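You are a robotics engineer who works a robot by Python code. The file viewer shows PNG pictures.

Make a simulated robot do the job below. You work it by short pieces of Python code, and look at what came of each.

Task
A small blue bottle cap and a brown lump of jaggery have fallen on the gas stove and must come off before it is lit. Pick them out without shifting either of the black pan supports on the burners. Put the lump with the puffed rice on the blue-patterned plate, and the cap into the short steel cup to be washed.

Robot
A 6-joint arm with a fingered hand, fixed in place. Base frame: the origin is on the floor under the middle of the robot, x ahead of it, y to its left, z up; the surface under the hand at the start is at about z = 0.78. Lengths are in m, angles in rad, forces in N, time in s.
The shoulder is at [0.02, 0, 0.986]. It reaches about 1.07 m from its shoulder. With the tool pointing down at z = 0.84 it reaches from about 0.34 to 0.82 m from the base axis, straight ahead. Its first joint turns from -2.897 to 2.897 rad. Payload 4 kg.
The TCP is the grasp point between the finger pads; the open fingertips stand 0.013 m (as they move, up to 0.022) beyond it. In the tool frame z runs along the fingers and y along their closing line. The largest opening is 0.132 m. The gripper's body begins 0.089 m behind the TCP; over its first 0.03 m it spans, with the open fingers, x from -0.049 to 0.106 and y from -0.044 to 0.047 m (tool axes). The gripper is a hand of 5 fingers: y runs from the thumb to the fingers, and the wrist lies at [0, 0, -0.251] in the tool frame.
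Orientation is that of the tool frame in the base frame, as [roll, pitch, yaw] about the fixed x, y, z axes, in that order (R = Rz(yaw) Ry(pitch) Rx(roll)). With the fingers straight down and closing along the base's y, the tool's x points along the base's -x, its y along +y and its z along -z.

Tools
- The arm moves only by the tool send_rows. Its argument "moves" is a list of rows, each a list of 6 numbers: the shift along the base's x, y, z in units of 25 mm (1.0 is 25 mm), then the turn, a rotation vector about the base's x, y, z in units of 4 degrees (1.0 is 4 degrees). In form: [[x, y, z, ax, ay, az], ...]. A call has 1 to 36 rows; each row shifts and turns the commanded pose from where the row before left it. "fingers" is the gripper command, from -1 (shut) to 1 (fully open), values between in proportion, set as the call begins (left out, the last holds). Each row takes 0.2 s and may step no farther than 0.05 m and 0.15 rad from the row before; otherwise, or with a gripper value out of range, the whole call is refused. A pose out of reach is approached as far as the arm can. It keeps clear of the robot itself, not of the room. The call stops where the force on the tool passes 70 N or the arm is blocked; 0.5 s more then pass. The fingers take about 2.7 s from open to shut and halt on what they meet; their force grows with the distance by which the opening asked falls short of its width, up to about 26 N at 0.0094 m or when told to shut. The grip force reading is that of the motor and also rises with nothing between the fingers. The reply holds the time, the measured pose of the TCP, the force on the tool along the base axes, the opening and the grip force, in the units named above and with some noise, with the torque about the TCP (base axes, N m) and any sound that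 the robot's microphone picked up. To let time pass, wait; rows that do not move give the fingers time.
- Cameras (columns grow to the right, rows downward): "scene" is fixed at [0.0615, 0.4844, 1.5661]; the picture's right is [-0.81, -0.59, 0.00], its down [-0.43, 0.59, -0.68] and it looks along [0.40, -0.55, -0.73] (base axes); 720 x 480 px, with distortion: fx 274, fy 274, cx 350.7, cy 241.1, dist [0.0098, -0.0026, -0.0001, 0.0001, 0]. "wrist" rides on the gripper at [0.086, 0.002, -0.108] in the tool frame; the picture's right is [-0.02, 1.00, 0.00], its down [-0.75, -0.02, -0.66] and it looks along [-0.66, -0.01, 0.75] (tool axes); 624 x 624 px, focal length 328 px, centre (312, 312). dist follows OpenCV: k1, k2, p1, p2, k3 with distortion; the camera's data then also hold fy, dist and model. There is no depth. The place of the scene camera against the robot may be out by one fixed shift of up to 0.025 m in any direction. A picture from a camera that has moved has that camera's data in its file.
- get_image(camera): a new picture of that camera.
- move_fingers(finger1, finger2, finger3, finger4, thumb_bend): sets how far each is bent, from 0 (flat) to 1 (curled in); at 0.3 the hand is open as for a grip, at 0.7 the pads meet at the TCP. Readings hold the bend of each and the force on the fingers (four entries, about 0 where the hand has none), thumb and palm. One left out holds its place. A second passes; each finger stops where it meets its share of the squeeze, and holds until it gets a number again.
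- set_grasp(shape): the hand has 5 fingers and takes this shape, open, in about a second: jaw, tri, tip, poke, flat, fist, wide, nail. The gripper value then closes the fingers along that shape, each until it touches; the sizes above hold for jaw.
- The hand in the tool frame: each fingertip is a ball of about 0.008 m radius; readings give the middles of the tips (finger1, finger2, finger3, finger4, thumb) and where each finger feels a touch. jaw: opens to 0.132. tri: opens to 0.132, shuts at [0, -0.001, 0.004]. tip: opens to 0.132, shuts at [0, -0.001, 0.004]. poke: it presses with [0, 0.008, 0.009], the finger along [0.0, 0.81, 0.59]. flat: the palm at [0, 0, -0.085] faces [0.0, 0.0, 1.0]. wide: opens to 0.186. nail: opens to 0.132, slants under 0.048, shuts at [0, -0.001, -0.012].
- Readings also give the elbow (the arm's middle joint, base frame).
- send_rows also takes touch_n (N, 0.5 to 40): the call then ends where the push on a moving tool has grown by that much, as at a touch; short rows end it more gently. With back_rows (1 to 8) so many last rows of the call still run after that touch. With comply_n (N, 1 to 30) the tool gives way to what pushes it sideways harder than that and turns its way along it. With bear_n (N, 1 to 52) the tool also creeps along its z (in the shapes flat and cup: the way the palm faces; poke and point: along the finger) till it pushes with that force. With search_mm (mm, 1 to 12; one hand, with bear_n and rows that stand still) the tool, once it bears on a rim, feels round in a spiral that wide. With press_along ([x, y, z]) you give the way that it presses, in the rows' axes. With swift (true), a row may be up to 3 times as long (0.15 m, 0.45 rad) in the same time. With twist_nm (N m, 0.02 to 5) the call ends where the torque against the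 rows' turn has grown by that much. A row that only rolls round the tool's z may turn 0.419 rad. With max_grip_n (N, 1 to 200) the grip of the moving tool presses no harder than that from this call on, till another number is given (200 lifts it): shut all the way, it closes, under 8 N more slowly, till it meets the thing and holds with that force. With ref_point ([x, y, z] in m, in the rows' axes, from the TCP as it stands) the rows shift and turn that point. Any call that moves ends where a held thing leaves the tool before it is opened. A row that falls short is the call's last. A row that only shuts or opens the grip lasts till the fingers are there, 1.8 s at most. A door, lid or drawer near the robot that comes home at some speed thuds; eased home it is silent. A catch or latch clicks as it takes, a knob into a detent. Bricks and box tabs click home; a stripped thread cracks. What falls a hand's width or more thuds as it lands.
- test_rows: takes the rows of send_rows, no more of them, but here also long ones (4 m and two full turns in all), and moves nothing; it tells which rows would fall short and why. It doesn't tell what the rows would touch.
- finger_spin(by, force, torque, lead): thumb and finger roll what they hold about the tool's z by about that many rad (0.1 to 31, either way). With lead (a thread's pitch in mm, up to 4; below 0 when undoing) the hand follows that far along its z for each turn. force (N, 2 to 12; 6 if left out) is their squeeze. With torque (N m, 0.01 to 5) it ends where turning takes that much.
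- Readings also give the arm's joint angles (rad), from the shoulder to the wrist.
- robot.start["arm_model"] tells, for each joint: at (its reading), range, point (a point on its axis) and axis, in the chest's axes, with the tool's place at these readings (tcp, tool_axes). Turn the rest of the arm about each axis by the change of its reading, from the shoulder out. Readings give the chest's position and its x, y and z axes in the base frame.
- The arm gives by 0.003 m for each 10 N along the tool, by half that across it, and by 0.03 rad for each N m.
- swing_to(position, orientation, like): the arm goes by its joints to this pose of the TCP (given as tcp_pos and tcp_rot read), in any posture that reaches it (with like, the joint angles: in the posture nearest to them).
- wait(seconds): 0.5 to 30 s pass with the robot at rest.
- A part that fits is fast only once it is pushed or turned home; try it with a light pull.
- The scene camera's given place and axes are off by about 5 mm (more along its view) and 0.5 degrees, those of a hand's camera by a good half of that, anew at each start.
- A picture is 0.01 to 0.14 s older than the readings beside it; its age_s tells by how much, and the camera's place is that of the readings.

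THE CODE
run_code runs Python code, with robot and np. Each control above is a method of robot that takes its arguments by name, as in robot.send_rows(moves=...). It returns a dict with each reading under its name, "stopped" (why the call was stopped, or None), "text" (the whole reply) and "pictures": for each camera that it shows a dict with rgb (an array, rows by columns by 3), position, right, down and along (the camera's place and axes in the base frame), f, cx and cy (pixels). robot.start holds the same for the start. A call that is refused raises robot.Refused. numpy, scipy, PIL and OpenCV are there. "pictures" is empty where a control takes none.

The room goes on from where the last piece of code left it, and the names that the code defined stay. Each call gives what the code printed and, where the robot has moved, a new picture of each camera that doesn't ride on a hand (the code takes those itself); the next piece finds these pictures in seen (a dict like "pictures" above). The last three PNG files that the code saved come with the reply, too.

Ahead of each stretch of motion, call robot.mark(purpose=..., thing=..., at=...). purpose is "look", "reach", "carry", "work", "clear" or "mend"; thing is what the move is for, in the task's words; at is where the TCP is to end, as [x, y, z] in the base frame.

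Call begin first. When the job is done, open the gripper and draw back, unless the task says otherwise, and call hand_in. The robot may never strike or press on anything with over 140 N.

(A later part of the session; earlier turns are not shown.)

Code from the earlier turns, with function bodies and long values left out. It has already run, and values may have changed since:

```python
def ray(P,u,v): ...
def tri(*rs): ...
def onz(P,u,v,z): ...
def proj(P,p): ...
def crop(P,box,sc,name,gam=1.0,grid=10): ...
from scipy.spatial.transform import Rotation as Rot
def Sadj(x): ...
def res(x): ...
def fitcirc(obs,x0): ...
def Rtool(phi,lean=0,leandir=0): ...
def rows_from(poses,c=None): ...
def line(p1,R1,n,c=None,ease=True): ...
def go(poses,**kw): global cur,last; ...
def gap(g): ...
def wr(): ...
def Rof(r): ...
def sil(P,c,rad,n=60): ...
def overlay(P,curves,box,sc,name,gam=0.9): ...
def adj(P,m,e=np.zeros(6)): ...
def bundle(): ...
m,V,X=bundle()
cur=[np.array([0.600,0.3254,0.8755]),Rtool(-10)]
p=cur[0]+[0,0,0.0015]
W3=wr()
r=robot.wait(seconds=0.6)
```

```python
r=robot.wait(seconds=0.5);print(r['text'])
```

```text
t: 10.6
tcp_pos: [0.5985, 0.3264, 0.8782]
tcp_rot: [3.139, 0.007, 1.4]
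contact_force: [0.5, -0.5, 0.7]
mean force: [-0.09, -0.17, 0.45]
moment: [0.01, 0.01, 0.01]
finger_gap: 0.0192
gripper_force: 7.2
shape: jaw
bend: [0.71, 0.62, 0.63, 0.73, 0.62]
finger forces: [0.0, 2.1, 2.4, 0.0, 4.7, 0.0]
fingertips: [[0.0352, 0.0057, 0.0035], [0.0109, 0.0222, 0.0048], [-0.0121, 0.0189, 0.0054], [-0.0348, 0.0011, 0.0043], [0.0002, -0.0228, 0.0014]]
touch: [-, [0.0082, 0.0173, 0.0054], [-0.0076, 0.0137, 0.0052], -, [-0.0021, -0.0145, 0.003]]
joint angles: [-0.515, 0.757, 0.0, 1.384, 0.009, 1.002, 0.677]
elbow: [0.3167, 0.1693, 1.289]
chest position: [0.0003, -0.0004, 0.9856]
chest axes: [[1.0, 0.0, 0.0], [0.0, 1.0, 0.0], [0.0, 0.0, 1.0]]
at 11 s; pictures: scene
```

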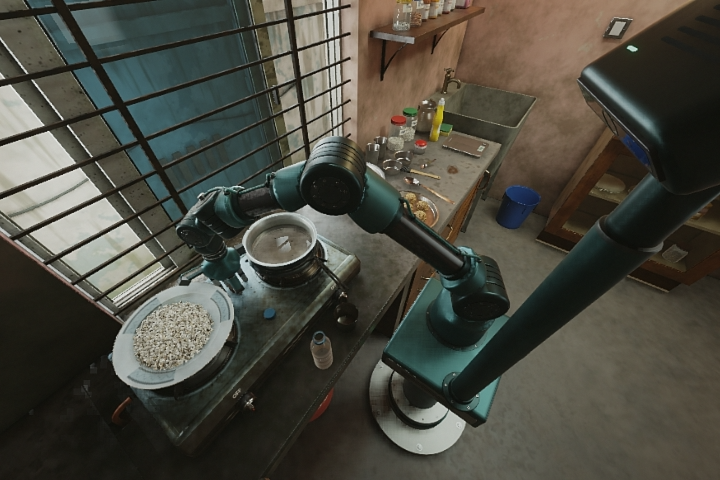

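```python
from scipy.interpolate import PchipInterpolator
def path(pts,Rs=None,step=0.03,c=None,turn=8,s0=0.4,s1=0.4):
    # smooth path through way points, eased at both ends
    p0,R0=c or cur;P=np.vstack([p0,pts]);Rs=[R0]+(Rs or [R0]*len(pts))
    RV=np.array([Rot.from_matrix(R@R0.T).as_rotvec() for R in Rs])
    d=[max(np.linalg.norm(P[i+1]-P[i])/step,np.degrees(np.linalg.norm(RV[i+1]-RV[i]))/turn) for i in range(len(pts))]
    s=np.r_[0,np.cumsum(d)];f=PchipInterpolator(s,np.c_[P,RV]);n=int(np.ceil(s[-1]+2-s0-s1))
    w=np.ones(n);w[0]=s0;w[-1]=s1
    return [(v[:3],Rot.from_rotvec(v[3:]).as_matrix()@R0) for v in f(np.cumsum(w)/w.sum()*s[-1])]
robot.mark(purpose='carry',thing='lump of jaggery',at=[0.549,0.495,0.975])
ps=path([[0.599,0.3255,0.965],[0.592,0.35,1.012],[0.57,0.425,1.022],[0.549,0.495,1.012]],step=0.027)
print(np.array([p for p,_ in ps]).round(3))
t=robot.test_rows(moves=rows_from(ps))['text'];print(t)
if 'every row is in reach' in t:
    r=go(ps);W4=wr();r4=r;crop(W4,(0,0,624,624),2,'w.png',0.9,50)
```

```text
[[0.6   0.325 0.888]
 [0.6   0.325 0.913]
 [0.6   0.325 0.938]
 [0.599 0.325 0.962]
 [0.597 0.331 0.988]
 [0.593 0.346 1.009]
 [0.588 0.363 1.016]
 [0.581 0.388 1.02 ]
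 [0.573 0.414 1.022]
 [0.566 0.438 1.022]
 [0.559 0.462 1.019]
 [0.552 0.486 1.014]
 [0.549 0.495 1.012]]
every row is in reach
fingertips at the last pose, as now bent (base frame): [[0.561, 0.528, 1.009], [0.572, 0.502, 1.008], [0.565, 0.479, 1.008], [0.544, 0.46, 1.009], [0.526, 0.498, 1.011]]
t: 13.8
tcp_pos: [0.5475, 0.4944, 1.0126]
tcp_rot: [3.139, 0.007, 1.4]
contact_force: [0.9, -0.5, -0.9]
moment: [-0.03, 0.0, 0.01]
finger_gap: 0.0181
gripper_force: 7.9
shape: jaw
bend: [0.72, 0.62, 0.63, 0.73, 0.62]
finger forces: [0.1, 2.5, 3.2, 0.0, 5.5, 0.0]
fingertips: [[0.0349, 0.0042, 0.0044], [0.0109, 0.0222, 0.0048], [-0.0121, 0.0189, 0.0054], [-0.0348, -0.0013, 0.0036], [0.0002, -0.0228, 0.0014]]
touch: [-, [0.0078, 0.017, 0.0046], [-0.0099, 0.014, 0.0047], -, [-0.0025, -0.0153, 0.003]]
joint angles: [-0.759, 0.838, 0.0, 0.833, 0.045, 1.475, 0.885]
elbow: [0.2831, 0.251, 1.2584]
joints allow a turn about the tool's z of: [2.094, -4.014]
chest position: [0.0003, -0.0004, 0.9856]
chest axes: [[1.0, 0.0001, 0.0], [-0.0001, 1.0, 0.0], [0.0, 0.0, 1.0]]
at 14 s; pictures: scene, w.png
```

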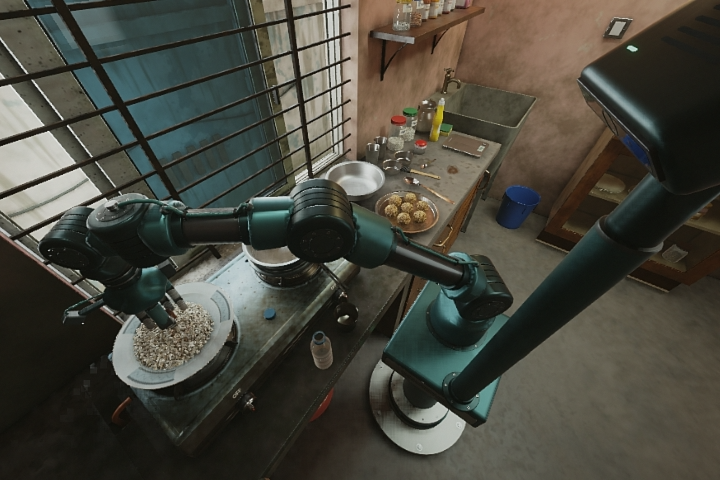

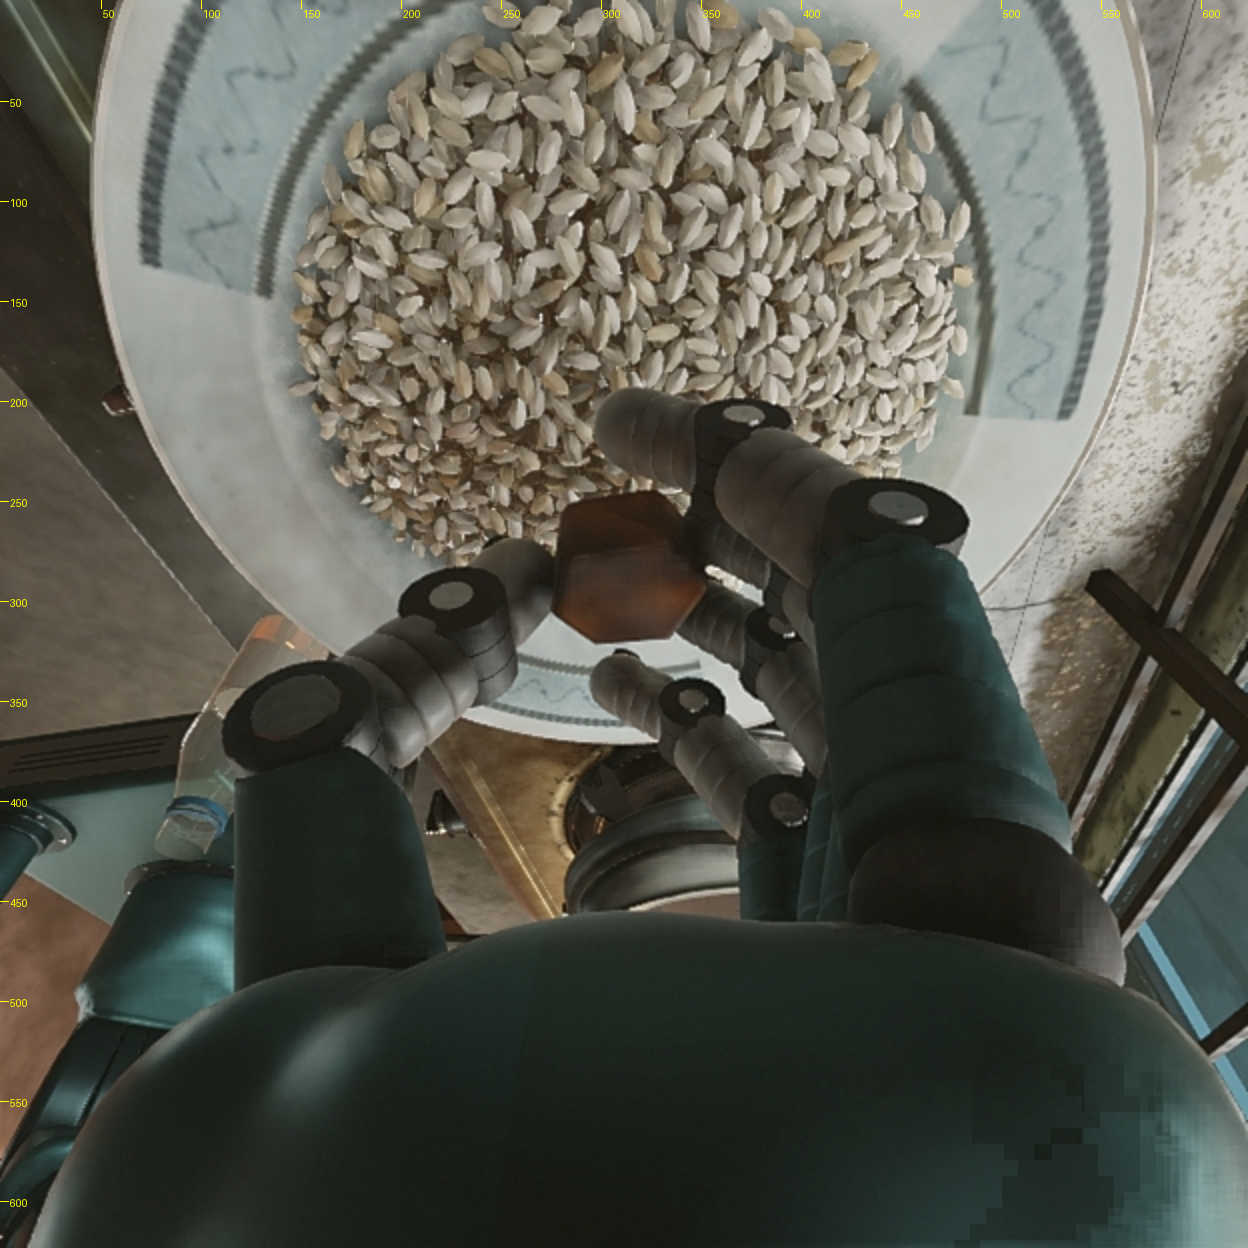

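```python
ps=[(np.array([0.549,0.496,z]),Rtool(-10)) for z in np.r_[1.002,0.992,0.985,np.arange(0.981,0.938,-0.004)]]
r=go(ps,touch_n=1.8)
W5=wr();crop(W5,(0,0,624,624),2,'w.png',0.9,50)
```

```text
t: 17.6
tcp_pos: [0.5487, 0.4954, 0.9482]
tcp_rot: [3.139, 0.007, 1.4]
contact_force: [0.1, 0.1, 1.0]
moment: [0.04, -0.03, 0.02]
finger_gap: 0.0176
gripper_force: 7.6
shape: jaw
bend: [0.72, 0.61, 0.63, 0.73, 0.62]
finger forces: [0.0, 3.4, 3.4, 0.0, 6.0, 0.0]
fingertips: [[0.0349, 0.0042, 0.0044], [0.0109, 0.0222, 0.0048], [-0.0124, 0.0196, 0.006], [-0.0348, -0.0013, 0.0036], [0.0001, -0.022, 0.0018]]
touch: [-, [0.0076, 0.0171, 0.0043], [-0.0083, 0.0136, 0.0047], -, [-0.0015, -0.0147, 0.0024]]
joint angles: [-0.756, 0.857, 0.0, 0.974, 0.016, 1.314, 0.911]
elbow: [0.2896, 0.2533, 1.2513]
joints allow a turn about the tool's z of: [2.094, -3.84]
chest position: [0.0003, -0.0004, 0.9856]
chest axes: [[1.0, 0.0, 0.0], [0.0, 1.0, 0.0], [0.0, 0.0, 1.0]]
stopped in row 14: the force on the tool changed by as much as was asked; the commanded pose now lies on the row's line, as far along as the tool got
at 18 s; pictures: scene, w.png
```

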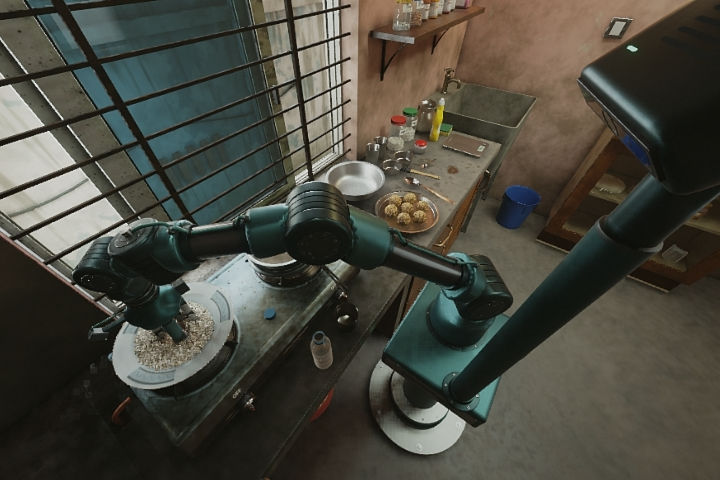

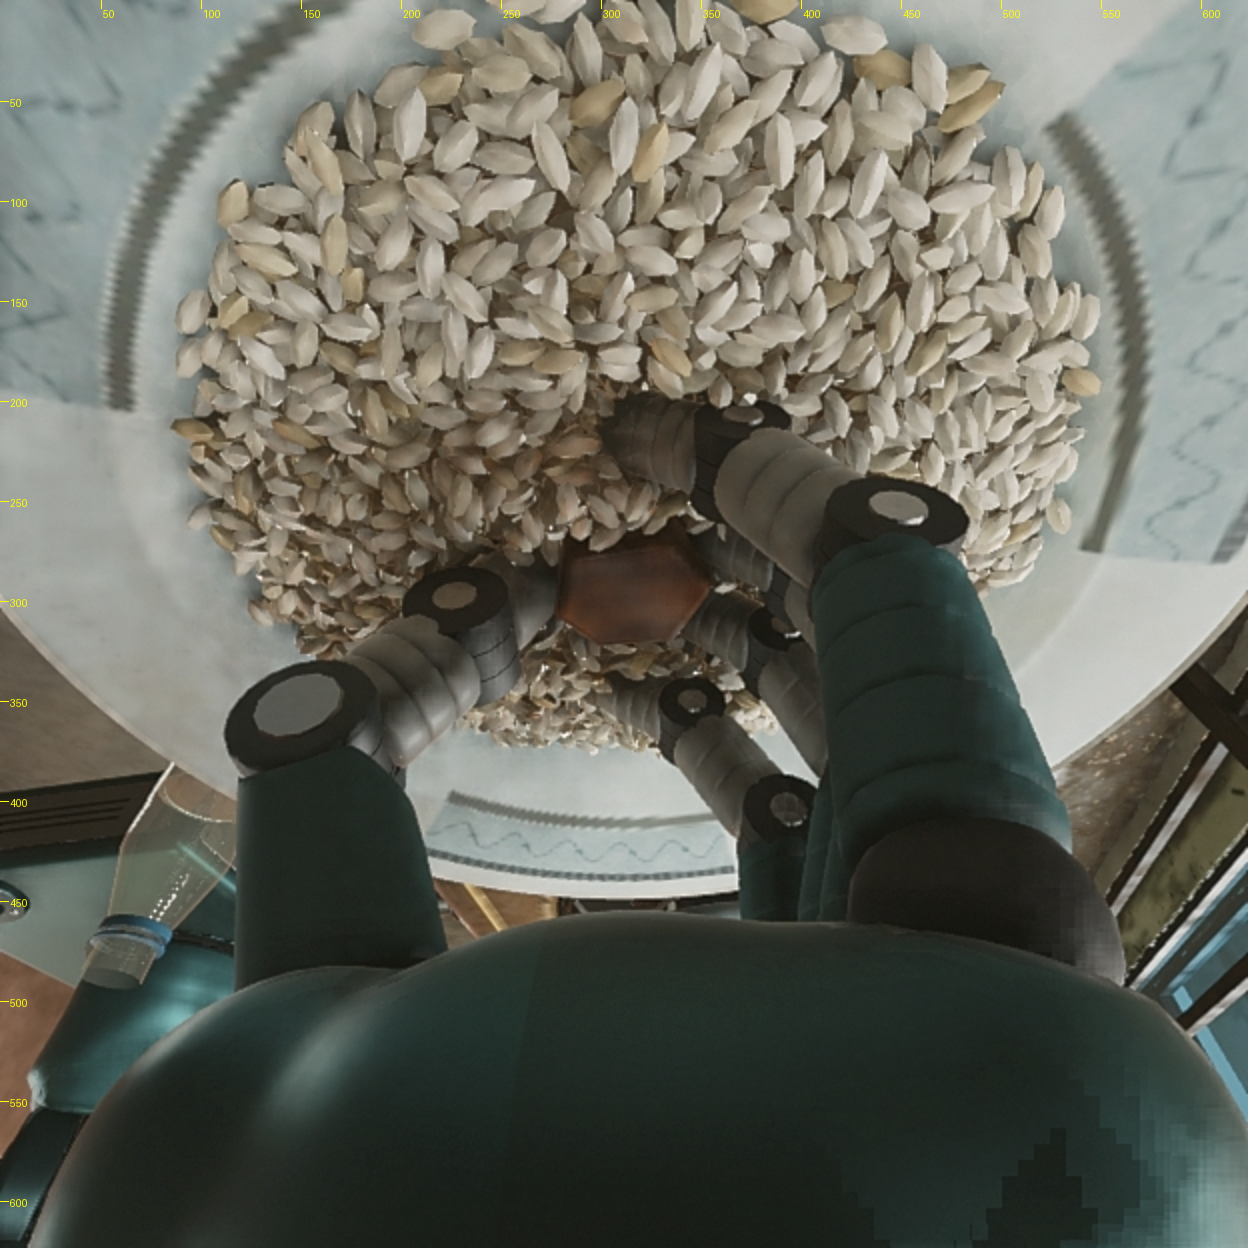

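```python
cur=[np.array([0.549,0.496,0.9482]),Rtool(-10)]
V4,V5=adj(W4,m),adj(W5,m)
print('bottle top',tri(ray(V4,91,420),ray(V5,57,486),ray(V[0],349,0)),tri(ray(V4,97,406),ray(V5,64,467),ray(V[0],349,5)))
print('prong',onz(V[0],298,198,0.87),onz(V[0],288,207,0.91),'knob',onz(V[0],205,60,0.83),onz(V[0],225,75,0.83),onz(V[0],225,95,0.83),'front',onz(V[0],300,92,0.85))
for u,v in[(203,120),(209,120),(201,150),(206,150)]:print(onz(V[0],u,v,0.925))
def seg(a,b,ra,rb,n=6):return [np.r_[np.array(a)*(1-s)+np.array(b)*s,ra*(1-s)+rb*s] for s in np.linspace(0,1,n)]
def hand(ty=(0.002,0.02,0.02,0.002),th=0.024):
    o=[]
    for x,t in zip((0.035,0.012,-0.012,-0.035),ty):
        pip=0.049+(t-0.035)*0.48;dip=0.044+(t-0.035)*0.8
        o+=seg((x,0.034,-0.09),(x,pip,-0.045),0.013,0.011)+seg((x,pip,-0.045),(x,dip,-0.015),0.011,0.010,4)+seg((x,dip,-0.015),(x,t,0.005),0.010,0.0095,4)
    pip=-0.056-(th-0.038)*0.5;dip=-0.047-(th-0.038)*0.8
    o+=seg((0,-0.032,-0.09),(0,pip,-0.045),0.017,0.014)+seg((0,pip,-0.045),(0,dip,-0.013),0.014,0.012,4)+seg((0,dip,-0.013),(0,-th,0.003),0.012,0.0105,4)
    for x in np.linspace(-0.039,0.039,7):
        for y in np.linspace(-0.034,0.035,6):
            for z in(-0.097,-0.112,-0.126):o.append(np.array([x,y,z,0.012]))
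    o+=seg((0,0,-0.16),(0,0,-0.25),0.045,0.055)+seg((0.088,0,-0.108),(0.04,0,-0.17),0.022,0.015)
    return np.array(o)
def dcyl(P,c,r,z0,z1):
    a=np.hypot(P[:,0]-c[0],P[:,1]-c[1])-r;b=np.maximum(z0-P[:,2],P[:,2]-z1)
    return np.hypot(np.maximum(a,0),np.maximum(b,0))+np.minimum(np.maximum(a,b),0)
def dseg(P,a,b,r):
    a,b=np.array(a),np.array(b);t=np.clip((P-a)@(b-a)/((b-a)@(b-a)),0,1);return np.linalg.norm(P-a-t[:,None]*(b-a),axis=1)-r
def dbox(P,lo,hi):
    q=np.maximum(np.array(lo)-P,P-np.array(hi));return np.linalg.norm(np.maximum(q,0),axis=1)+np.minimum(q.max(1),0)
CUP=np.array([0.2869,0.1882]);RIM=0.842
def clear(p,R,H):
    P=H[:,:3]@R.T+p;r=H[:,3]
    D={'pot':dcyl(P,(0.555,0.156),0.112,0.86,0.97),'sup1':dcyl(P,(0.555,0.156),0.130,0.86,0.92),'plate':dcyl(P,(0.549,0.497),0.13,0.925,0.956),'sup2':dcyl(P,(0.549,0.497),0.13,0.86,0.925),
    'handle':np.minimum(dseg(P,(0.2967,0.1767,0.934),(0.448,0.128,0.922),0.005),dseg(P,(0.294,0.165,0.933),(0.448,0.122,0.922),0.005)),
    'bottle':np.minimum(dcyl(P,(0.274,0.311),0.029,0.78,0.90),dcyl(P,(0.274,0.311),0.018,0.78,0.938)),
    'cup':np.hypot(np.hypot(P[:,0]-CUP[0],P[:,1]-CUP[1])-0.035,np.maximum(P[:,2]-RIM,0))-0.001,
    'stove':dbox(P,(0.355,-0.03,0.78),(0.69,0.68,0.86)),'knob':dseg(P,(0.325,0.135,0.825),(0.36,0.135,0.825),0.022)}
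    return {k:round(float((v-r).min())*1000) for k,v in D.items()}
Ho=hand((0.033,)*4,0.036);Hc=hand()
for phi in range(-40,140,15):
    c=[clear(np.array([0.4496,0.3251,z]),Rtool(phi),Ho) for z in np.arange(0.876,0.98,0.01)]
    print(phi,{k:min(x[k] for x in c) for k in('pot','sup1','plate','sup2','bottle','handle')})
```

```text
bottle top (array([0.2721, 0.3109, 0.9337]), [0.002, 0.0021, 0.0007]) (array([0.2737, 0.3138, 0.9183]), [0.0018, 0.0016, 0.0014])
prong [0.48403181 0.25173121 0.87      ] [0.48034889 0.23895803 0.91      ] knob [0.31938914 0.14040601 0.83      ] [0.33532411 0.16273296 0.83      ] [0.35712814 0.15846814 0.83      ] front [0.35313545 0.25998828 0.85      ]
[0.36797987 0.14962081 0.925     ]
[0.3681188 0.1565051 0.925    ]
[0.3997791  0.13954456 0.925     ]
[0.3999031  0.14560293 0.925     ]
-40 {'pot': 21, 'sup1': 3, 'plate': 6, 'sup2': 35, 'bottle': 100, 'handle': 122}
-25 {'pot': 17, 'sup1': -1, 'plate': 6, 'sup2': 24, 'bottle': 90, 'handle': 131}
-10 {'pot': 19, 'sup1': 1, 'plate': 6, 'sup2': 12, 'bottle': 83, 'handle': 134}
5 {'pot': 25, 'sup1': 8, 'plate': 3, 'sup2': 3, 'bottle': 81, 'handle': 129}
20 {'pot': 32, 'sup1': 19, 'plate': -2, 'sup2': -2, 'bottle': 83, 'handle': 127}
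35 {'pot': 36, 'sup1': 30, 'plate': 0, 'sup2': 0, 'bottle': 91, 'handle': 125}
50 {'pot': 29, 'sup1': 42, 'plate': 7, 'sup2': 7, 'bottle': 98, 'handle': 118}
65 {'pot': 24, 'sup1': 31, 'plate': 9, 'sup2': 9, 'bottle': 80, 'handle': 115}
80 {'pot': 24, 'sup1': 19, 'plate': 1, 'sup2': 1, 'bottle': 67, 'handle': 115}
95 {'pot': 26, 'sup1': 8, 'plate': -2, 'sup2': -2, 'bottle': 62, 'handle': 118}
110 {'pot': 20, 'sup1': 2, 'plate': 1, 'sup2': 1, 'bottle': 67, 'handle': 117}
125 {'pot': 18, 'sup1': 0, 'plate': 8, 'sup2': 8, 'bottle': 81, 'handle': 102}
at 18 s; pictures: none, as the robot has not moved
```

```python
def clear(p,R,H):
    P=H[:,:3]@R.T+p;r=H[:,3]
    D={'pot':dcyl(P,(0.555,0.156),0.112,0.86,0.97),'sup1':dcyl(P,(0.555,0.156),0.122,0.86,0.92),'plate':dcyl(P,(0.549,0.497),0.13,0.945,0.955),'sup2':dcyl(P,(0.549,0.497),0.122,0.86,0.945),
    'handle':np.minimum(dseg(P,(0.2967,0.1767,0.934),(0.448,0.128,0.922),0.005),dseg(P,(0.294,0.165,0.933),(0.448,0.122,0.922),0.005)),
    'bottle':np.minimum(dcyl(P,(0.273,0.311),0.029,0.78,0.90),dcyl(P,(0.273,0.311),0.018,0.78,0.938)),
    'cup':np.hypot(np.hypot(P[:,0]-CUP[0],P[:,1]-CUP[1])-0.035,np.maximum(P[:,2]-RIM,0))-0.001,
    'stove':dbox(P,(0.353,-0.03,0.78),(0.69,0.68,0.86)),'knob':dseg(P,(0.335,0.14,0.825),(0.36,0.14,0.825),0.022)}
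    return {k:round(float((v-r).min())*1000) for k,v in D.items()}
Ho=hand((0.031,)*4,0.034)
for phi in range(-140,205,15):
    c=[clear(np.array([0.4496,0.3251,z]),Rtool(phi),Ho) for z in np.arange(0.876,0.98,0.01)]
    print(phi,{k:min(x[k] for x in c) for k in('pot','sup1','plate','sup2')},'final',c[0]['plate'])
Hr=hand((0.027,)*4,0.031);best=[]
for phi in range(-135,205,15):
    bb=[]
    for lean in(0,10,15,20,25,30,35):
        for ld in range(90,271,15):
            R=Rtool(phi,lean,ld)
            for zc in np.arange(0.85,0.88,0.003):
                p=np.r_[CUP,zc]-R@[0,0,0.008]
                a,b=clear(p,R,Hc),clear(p,R,Hr);c={k:min(a[k],b[k]) for k in a}
                if c['cup']>=3:break
            bb.append((min(c['handle'],c['bottle'],c['stove'],20)-1000*(zc-0.85)*0.7-lean*0.05,lean,ld,round(zc,3),c['handle'],c['bottle'],c['stove'],c['knob']))
            if lean==0:break
    bb.sort(reverse=True);print(phi,bb[0],bb[1][1:])
```

```text
-140 {'pot': -8, 'sup1': 30, 'plate': 5, 'sup2': 13} final 12
-125 {'pot': -4, 'sup1': 19, 'plate': 1, 'sup2': 9} final 9
-110 {'pot': 10, 'sup1': 11, 'plate': 2, 'sup2': 10} final 10
-95 {'pot': 18, 'sup1': 8, 'plate': 7, 'sup2': 15} final 14
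-80 {'pot': 20, 'sup1': 10, 'plate': 13, 'sup2': 25} final 13
-65 {'pot': 28, 'sup1': 18, 'plate': 8, 'sup2': 19} final 8
-50 {'pot': 27, 'sup1': 17, 'plate': 7, 'sup2': 17} final 7
-35 {'pot': 20, 'sup1': 10, 'plate': 7, 'sup2': 17} final 7
-20 {'pot': 18, 'sup1': 8, 'plate': 7, 'sup2': 17} final 7
-5 {'pot': 21, 'sup1': 11, 'plate': 7, 'sup2': 17} final 7
10 {'pot': 27, 'sup1': 19, 'plate': 1, 'sup2': 9} final 5
25 {'pot': 35, 'sup1': 31, 'plate': -1, 'sup2': 7} final 4
40 {'pot': 35, 'sup1': 41, 'plate': 2, 'sup2': 10} final 8
55 {'pot': 27, 'sup1': 48, 'plate': 10, 'sup2': 18} final 15
70 {'pot': 24, 'sup1': 35, 'plate': 7, 'sup2': 15} final 13
85 {'pot': 25, 'sup1': 23, 'plate': 1, 'sup2': 9} final 6
100 {'pot': 25, 'sup1': 15, 'plate': -1, 'sup2': 7} final 3
115 {'pot': 20, 'sup1': 10, 'plate': 3, 'sup2': 11} final 6
130 {'pot': 20, 'sup1': 10, 'plate': 12, 'sup2': 20} final 12
145 {'pot': 25, 'sup1': 15, 'plate': 21, 'sup2': 30} final 21
160 {'pot': 25, 'sup1': 24, 'plate': 20, 'sup2': 32} final 20
175 {'pot': 9, 'sup1': 36, 'plate': 15, 'sup2': 27} final 15
190 {'pot': -5, 'sup1': 42, 'plate': 13, 'sup2': 25} final 13
-135 (np.float64(8.849999999999993), 15, 180, np.float64(0.862), 18, 48, 36, 26) (20, 180, np.float64(0.865), 22, 51, 38, 30)
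-120 (np.float64(7.8499999999999925), 15, 210, np.float64(0.862), 17, 50, 29, 19) (20, 210, np.float64(0.865), 18, 53, 31, 21)
-105 (np.float64(5.949999999999996), 15, 240, np.float64(0.859), 13, 48, 24, 9) (20, 225, np.float64(0.865), 17, 49, 27, 16)
-90 (np.float64(0.5999999999999925), 20, 255, np.float64(0.862), 10, 50, 22, 11) (25, 240, np.float64(0.868), 13, 51, 23, 18)
-75 (np.float64(-7.750000000000009), 25, 270, np.float64(0.865), 4, 54, 15, 16) (35, 270, np.float64(0.874), 10, 62, 17, 21)
-60 (np.float64(-17.1), 0, 90, np.float64(0.853), -15, 36, 11, 18) (10, 150, np.float64(0.856), -13, 33, 15, 24)
-45 (np.float64(-17.35000000000001), 35, 135, np.float64(0.868), -3, 7, 28, 47) (15, 180, np.float64(0.859), -11, 47, 18, 28)
-30 (np.float64(-16.700000000000003), 10, 180, np.float64(0.856), -12, 36, 18, 23) (10, 135, np.float64(0.856), -12, 24, 16, 24)
-15 (np.float64(-15.700000000000003), 10, 180, np.float64(0.856), -11, 21, 23, 18) (10, 120, np.float64(0.859), -10, 7, 20, 24)
0 (np.float64(-15.100000000000001), 0, 90, np.float64(0.853), -13, 15, 23, 8) (10, 180, np.float64(0.856), -12, 15, 30, 15)
15 (np.float64(-14.800000000000004), 10, 90, np.float64(0.859), -8, -1, 21, 17) (10, 105, np.float64(0.859), -9, -1, 22, 19)
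30 (np.float64(-2.8000000000000043), 10, 90, np.float64(0.859), 4, 10, 15, 20) (15, 105, np.float64(0.862), 7, 6, 19, 26)
45 (np.float64(7.199999999999996), 10, 120, np.float64(0.859), 14, 21, 14, 23) (15, 120, np.float64(0.862), 17, 18, 16, 28)
60 (np.float64(9.199999999999996), 10, 165, np.float64(0.859), 16, 25, 16, 25) (15, 150, np.float64(0.862), 20, 20, 18, 31)
75 (np.float64(9.849999999999993), 15, 180, np.float64(0.862), 19, 34, 22, 34) (15, 165, np.float64(0.862), 18, 30, 21, 35)
90 (np.float64(7.499999999999991), 20, 195, np.float64(0.865), 19, 45, 30, 34) (15, 225, np.float64(0.859), 14, 49, 24, 29)
105 (np.float64(5.5999999999999925), 20, 240, np.float64(0.862), 15, 54, 27, 23) (25, 210, np.float64(0.868), 19, 50, 35, 30)
120 (np.float64(5.249999999999991), 25, 240, np.float64(0.865), 17, 48, 35, 22) (30, 225, np.float64(0.871), 19, 48, 42, 28)
135 (np.float64(0.8999999999999915), 30, 255, np.float64(0.868), 15, 49, 30, 21) (35, 240, np.float64(0.874), 17, 50, 36, 28)
150 (np.float64(-7.450000000000012), 35, 270, np.float64(0.871), 9, 50, 22, 22) (30, 270, np.float64(0.868), 4, 48, 22, 21)
165 (np.float64(0.4999999999999911), 20, 90, np.float64(0.865), 12, 16, 26, 34) (15, 90, np.float64(0.862), 7, 24, 24, 31)
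180 (np.float64(8.849999999999993), 15, 90, np.float64(0.862), 18, 31, 21, 35) (20, 105, np.float64(0.865), 21, 24, 26, 39)
195 (np.float64(10.849999999999993), 15, 120, np.float64(0.862), 23, 32, 26, 34) (10, 120, np.float64(0.859), 17, 40, 23, 30)
at 18 s; pictures: none, as the robot has not moved
```

```python
robot.mark(purpose='clear',thing='lump of jaggery',at=[0.545,0.49,1.0])
r=go([(cur[0],cur[1])],fingers=gap(0.049))
print(r['fingertips'])
ok=r['fingertips'][1][1]>0.027 and r['fingertips'][4][1]<-0.028
ps=path([[0.547,0.493,0.99],[0.515,0.44,1.02],[0.465,0.355,1.015],[0.438,0.314,0.975],[0.444,0.320,0.92]],[Rtool(-10),Rtool(15),Rtool(48),Rtool(60),Rtool(60)],step=0.028,turn=7.5)
for p,R in ps:
    c=clear(p,R,Ho);print(p.round(3),min(c,key=c.get),min(c.values()))
t=robot.test_rows(moves=rows_from(ps))['text'];print(t)
```

```text
t: 19.2
tcp_pos: [0.5487, 0.4953, 0.9484]
tcp_rot: [3.139, 0.007, 1.4]
contact_force: [-0.1, 0.0, -0.2]
mean force: [0.03, 0.23, 0.17]
moment: [0.0, -0.02, -0.04]
finger_gap: 0.0483
gripper_force: 0.0
shape: jaw
bend: [0.56, 0.55, 0.55, 0.55, 0.55]
finger forces: [0.1, 0.0, 0.0, 0.0, 0.0, 0.0]
fingertips: [[0.0348, 0.032, 0.0048], [0.0115, 0.0333, 0.0062], [-0.0123, 0.0322, 0.0063], [-0.0348, 0.0323, 0.0057], [-0.0004, -0.0348, 0.0027]]
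joint angles: [-0.756, 0.857, 0.0, 0.974, 0.016, 1.314, 0.911]
elbow: [0.2896, 0.2533, 1.2513]
joints allow a turn about the tool's z of: [2.094, -3.84]
chest position: [0.0003, -0.0004, 0.9856]
chest axes: [[1.0, 0.0, 0.0], [0.0, 1.0, 0.0], [0.0, 0.0, 1.0]]
[[0.0348, 0.032, 0.0048], [0.0115, 0.0333, 0.0062], [-0.0123, 0.0322, 0.0063], [-0.0348, 0.0323, 0.0057], [-0.0004, -0.0348, 0.0027]]
[0.549 0.496 0.961] plate -8
[0.547 0.493 0.988] plate 18
[0.543 0.486 1.002] plate 32
[0.533 0.469 1.013] plate 43
[0.521 0.45  1.019] plate 49
[0.51  0.432 1.02 ] plate 50
[0.5   0.414 1.02 ] plate 50
[0.488 0.394 1.019] plate 49
[0.477 0.375 1.017] plate 48
[0.466 0.356 1.015] plate 46
[0.451 0.334 1.004] plate 43
[0.439 0.316 0.983] plate 46
[0.438 0.314 0.96 ] plate 38
[0.441 0.317 0.932] plate 26
[0.444 0.32  0.92 ] plate 20
every row is in reach
fingertips at the last pose, as now bent (base frame): [[0.429, 0.364, 0.915], [0.45, 0.354, 0.914], [0.47, 0.341, 0.914], [0.49, 0.329, 0.915], [0.426, 0.289, 0.917]]
at 20 s; pictures: scene
```

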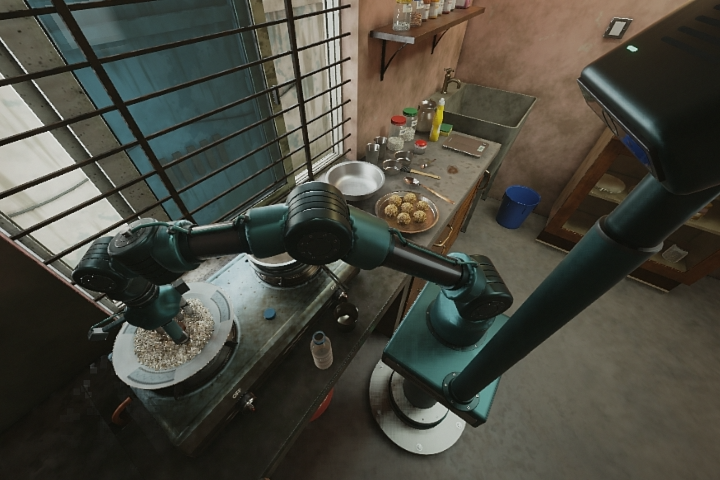

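```python
robot.mark(purpose='reach',thing='blue bottle cap',at=[0.4496,0.3251,0.876])
r=go(ps);W6=wr();r6=r;V6=adj(W6,m)
crop(W6,(0,0,624,624),2,'w.png',0.8,50)
cc=np.array([[0.4496+0.0152*np.cos(a),0.3251+0.0152*np.sin(a),0.871] for a in np.linspace(0,6.28,40)])
overlay(V6,[[proj(V6,p) for p in cc]],(230,170,420,340),6,'a.png')
```

```text
Traceback (most recent call last):
  File "code22", line 3, in <module>
    r=go(ps);W6=wr();r6=r;V6=adj(W6,m)
  File "code6", line 4, in go
    r=robot.send_rows(moves=rows_from(poses),**kw);last=r
Refused: row 5 steps farther than a row can; nothing moved
at 20 s; pictures: scene
```

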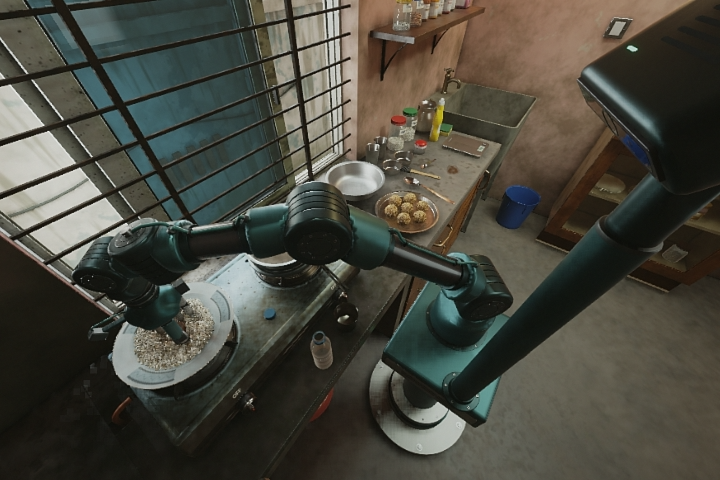

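```python
ps=path([[0.547,0.493,0.99],[0.515,0.44,1.02],[0.465,0.355,1.015],[0.438,0.314,0.975],[0.444,0.320,0.92]],[Rtool(-10),Rtool(15),Rtool(48),Rtool(60),Rtool(60)],step=0.028,turn=6.2)
rr=np.array(rows_from(ps));print(np.linalg.norm(rr[:,:3],axis=1).max()*0.025,np.radians(np.linalg.norm(rr[:,3:],axis=1).max()*4))
r=go(ps);W6=wr();r6=r;V6=adj(W6,m)
crop(W6,(0,0,624,624),2,'w.png',0.8,50)
cc=np.array([[0.4496+0.0152*np.cos(a),0.3251+0.0152*np.sin(a),0.871] for a in np.linspace(0,6.28,40)])
overlay(V6,[[proj(V6,p) for p in cc]],(230,170,420,340),6,'a.png')
```

```text
0.0297564101885981 0.1324400316129367
t: 26.9
tcp_pos: [0.4449, 0.3196, 0.919]
tcp_rot: [-3.138, -0.006, 2.618]
contact_force: [0.2, -1.1, -0.5]
moment: [-0.04, 0.0, 0.02]
finger_gap: 0.0485
gripper_force: 0.0
shape: jaw
bend: [0.55, 0.55, 0.55, 0.55, 0.55]
finger forces: [0.1, 0.0, 0.0, 0.0, 0.0, 0.0]
fingertips: [[0.0348, 0.032, 0.0048], [0.0115, 0.0333, 0.0062], [-0.0123, 0.0322, 0.0063], [-0.0348, 0.0323, 0.0057], [-0.0004, -0.0348, 0.0027]]
joint angles: [-0.644, 0.456, 0.0, 1.833, -0.005, 0.857, -0.4]
elbow: [0.209, 0.1441, 1.3773]
joints allow a turn about the tool's z of: [3.316, -2.618]
chest position: [0.0003, -0.0004, 0.9856]
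chest axes: [[1.0, 0.0, 0.0], [0.0, 1.0, 0.0], [0.0, 0.0, 1.0]]
at 27 s; pictures: scene, w.png, a.png
```

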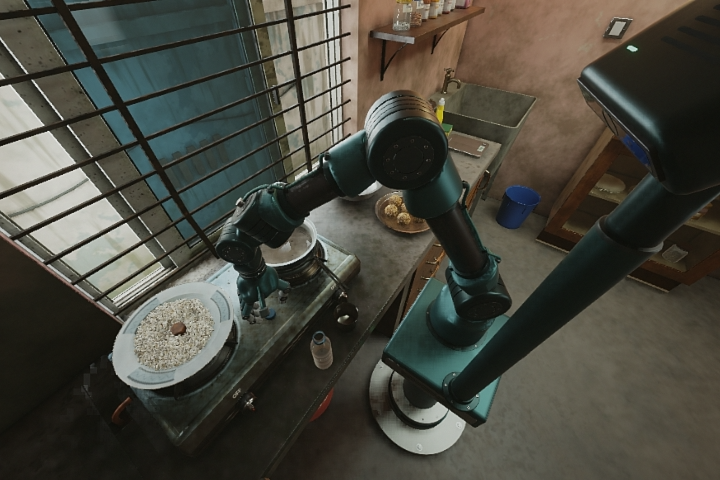

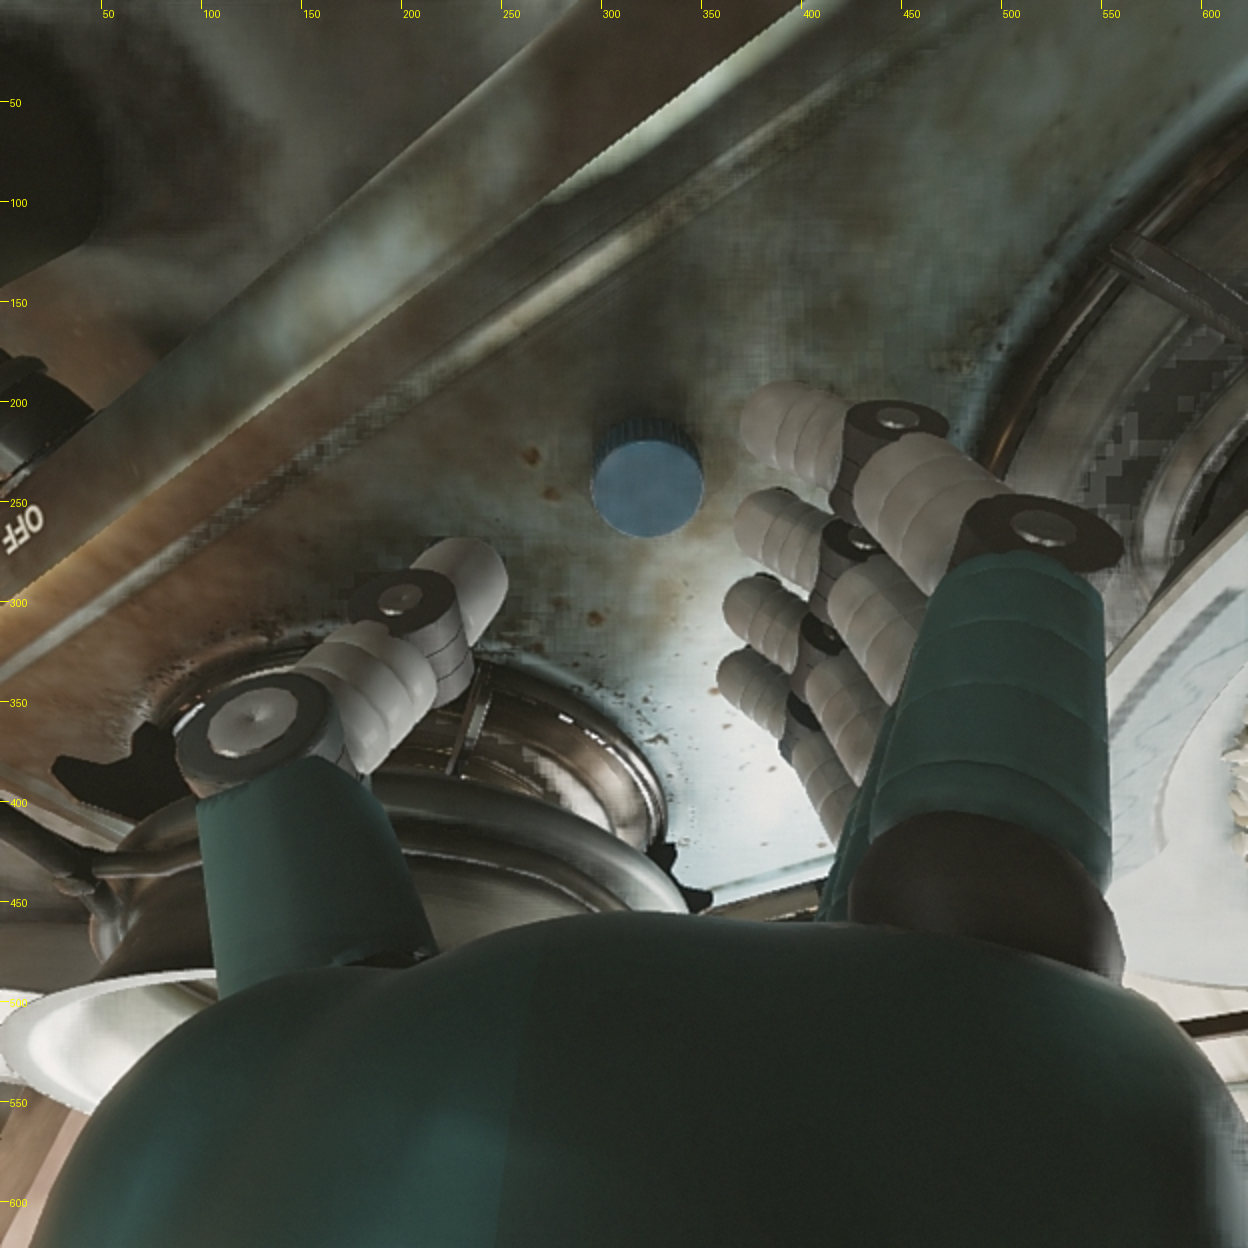

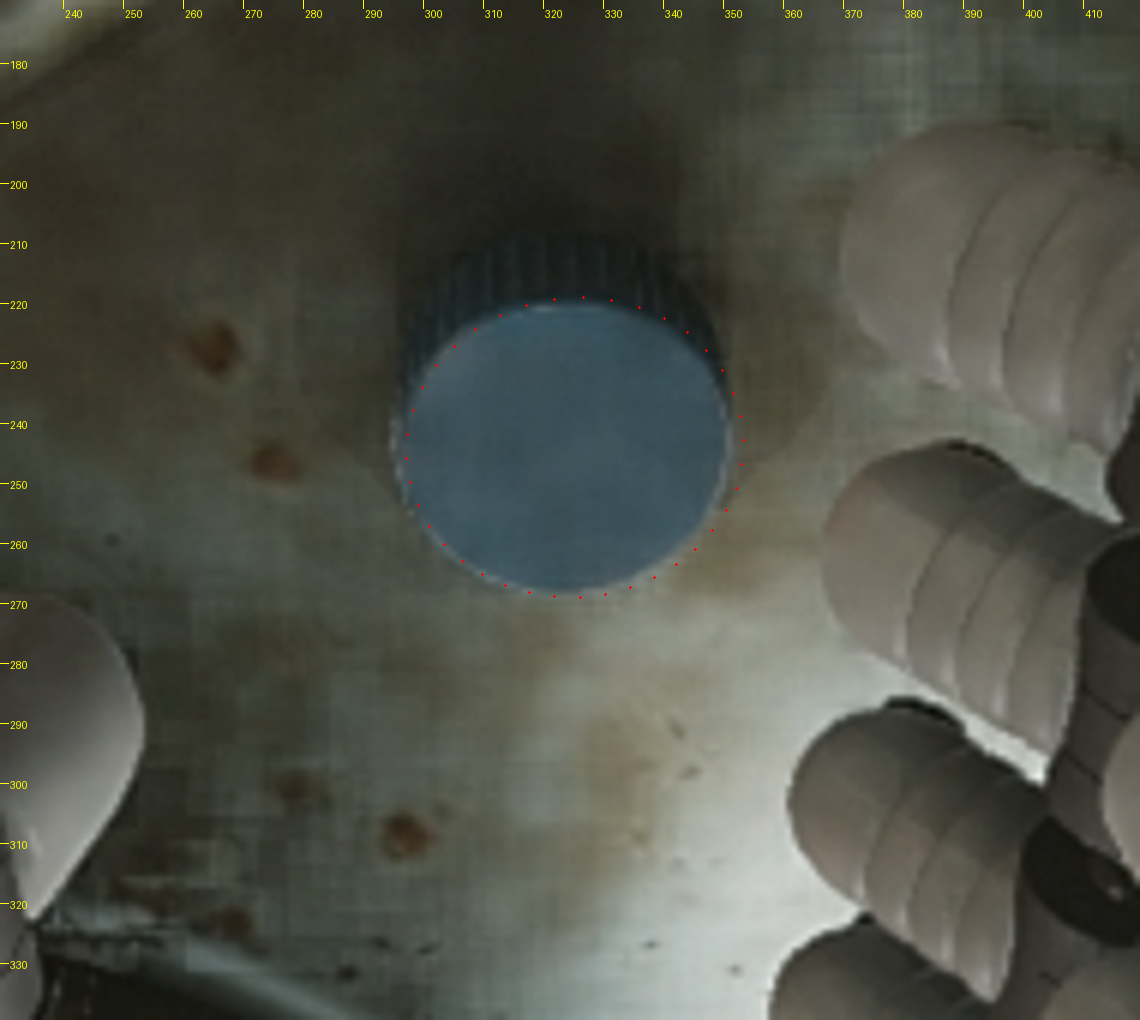

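```python
Rg=Rtool(60,2,240)
ps=[(np.array([0.4465,0.322,0.908]),Rtool(60,0.7,240)),(np.array([0.4485,0.3238,0.894]),Rtool(60,1.5,240))]
ps+=[(np.array([0.449,0.3243,z]),Rg) for z in(0.885,0.880,0.8765)]
print([min((v,k) for k,v in clear(p,R,Ho).items()) for p,R in ps])
r=go(ps,touch_n=2.5)
W7=wr();crop(W7,(200,170,440,370),5,'a.png',0.8)
```

```text
[(16, 'plate'), (14, 'plate'), (10, 'stove'), (5, 'stove'), (2, 'stove')]
t: 30.4
tcp_pos: [0.449, 0.3229, 0.8779]
tcp_rot: [3.111, 0.001, 2.618]
contact_force: [0.4, 0.1, -0.4]
moment: [0.03, 0.01, 0.01]
finger_gap: 0.0488
gripper_force: 0.1
shape: jaw
bend: [0.55, 0.55, 0.55, 0.55, 0.55]
finger forces: [0.1, 0.0, 0.0, 0.1, 0.4, 0.1]
fingertips: [[0.0348, 0.032, 0.0048], [0.0115, 0.0333, 0.0062], [-0.0123, 0.0322, 0.0063], [-0.0348, 0.0323, 0.0057], [-0.0004, -0.0348, 0.0027]]
touch: [-, -, -, -, [0.0019, -0.0389, 0.0137]]
joint angles: [-0.639, 0.51, 0.0, 1.883, -0.016, 0.721, -0.398]
elbow: [0.2257, 0.1556, 1.3626]
joints allow a turn about the tool's z of: [3.316, -2.618]
chest position: [0.0003, -0.0004, 0.9856]
chest axes: [[1.0, 0.0, 0.0], [0.0, 1.0, 0.0], [0.0, 0.0, 1.0]]
stopped in row 5: the force on the tool changed by as much as was asked; the commanded pose now lies on the row's line, as far along as the tool got
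at 31 s; pictures: scene, a.png
```

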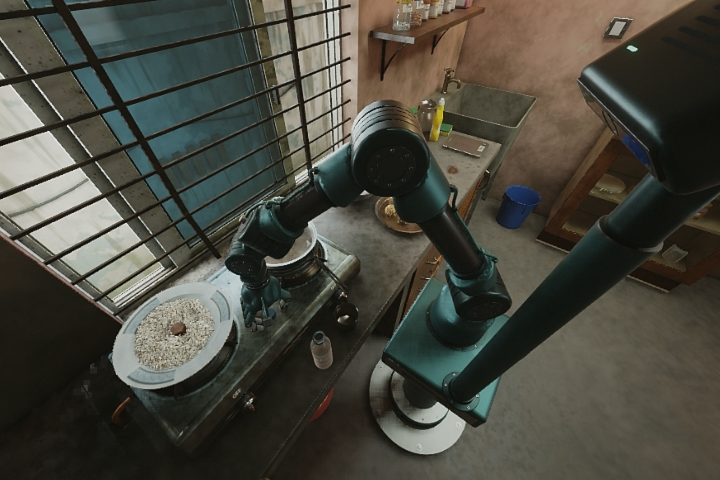

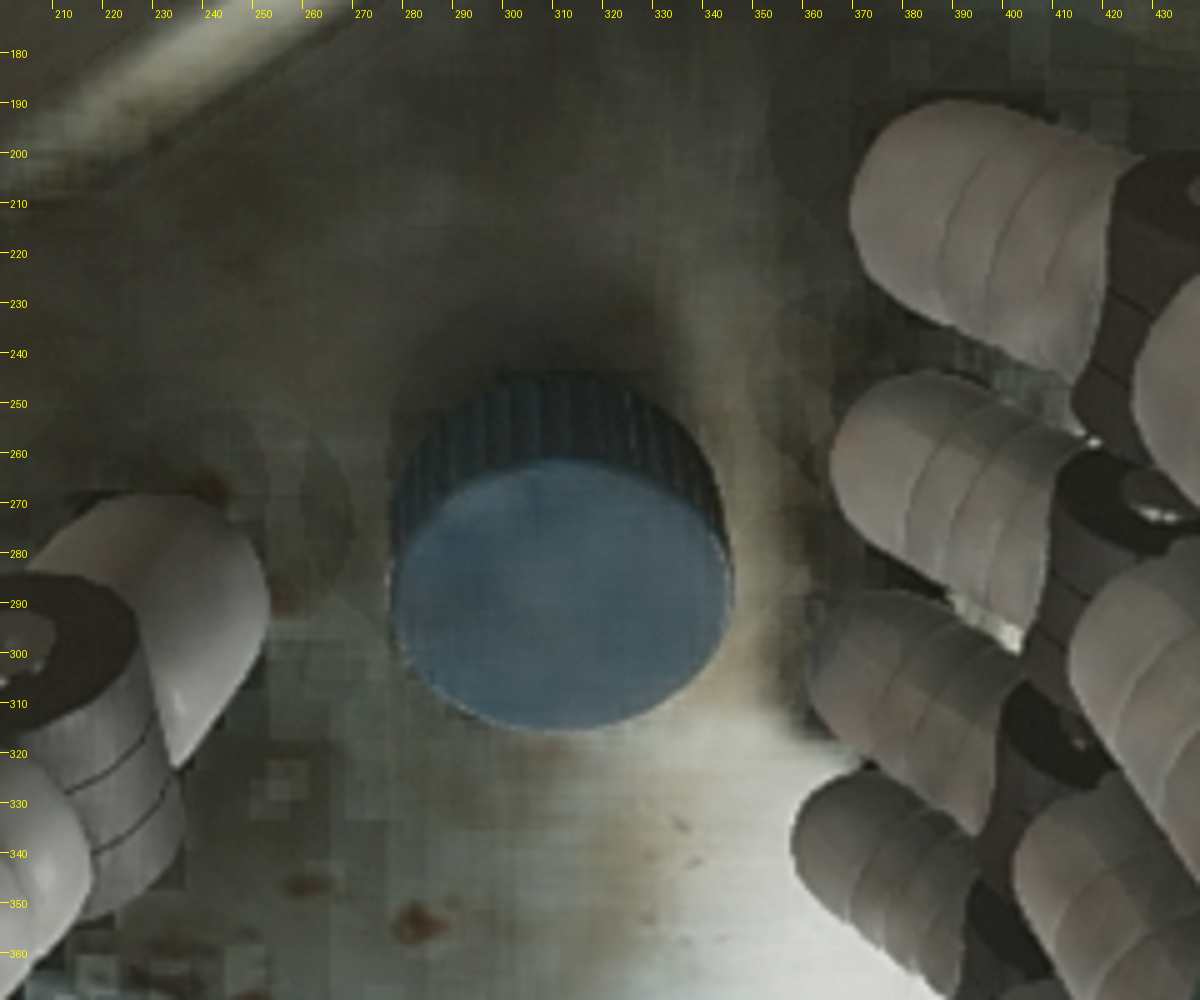

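```python
cur=[np.array([0.449,0.3238,0.8778]),Rg]
r=go([(cur[0],cur[1])]*7,fingers=-1,max_grip_n=8)
W7=wr();crop(W7,(200,170,440,370),5,'a.png',0.8)
```

```text
t: 33.6
tcp_pos: [0.4489, 0.3229, 0.8778]
tcp_rot: [3.111, 0.001, 2.618]
contact_force: [0.8, 0.3, -0.4]
mean force: [0.08, 0.06, 0.55]
moment: [0.03, -0.01, 0.0]
finger_gap: 0.0185
gripper_force: 8.5
shape: jaw
bend: [0.72, 0.64, 0.65, 0.71, 0.61]
finger forces: [0.0, 3.0, 2.5, 0.1, 5.3, 0.1]
fingertips: [[0.0351, 0.0033, 0.0041], [0.0118, 0.018, 0.0056], [-0.0128, 0.0164, 0.0056], [-0.035, 0.0058, 0.004], [0.0004, -0.0228, 0.0027]]
touch: [-, [0.0082, 0.0133, 0.0048], [-0.0073, 0.0116, 0.0041], -, [-0.0012, -0.0163, 0.0029]]
joint angles: [-0.639, 0.51, 0.0, 1.883, -0.016, 0.719, -0.398]
elbow: [0.2257, 0.1556, 1.3626]
joints allow a turn about the tool's z of: [3.316, -2.618]
chest position: [0.0003, -0.0004, 0.9856]
chest axes: [[1.0, 0.0, 0.0], [0.0, 1.0, 0.0], [0.0, 0.0, 1.0]]
at 34 s; pictures: scene, a.png
```

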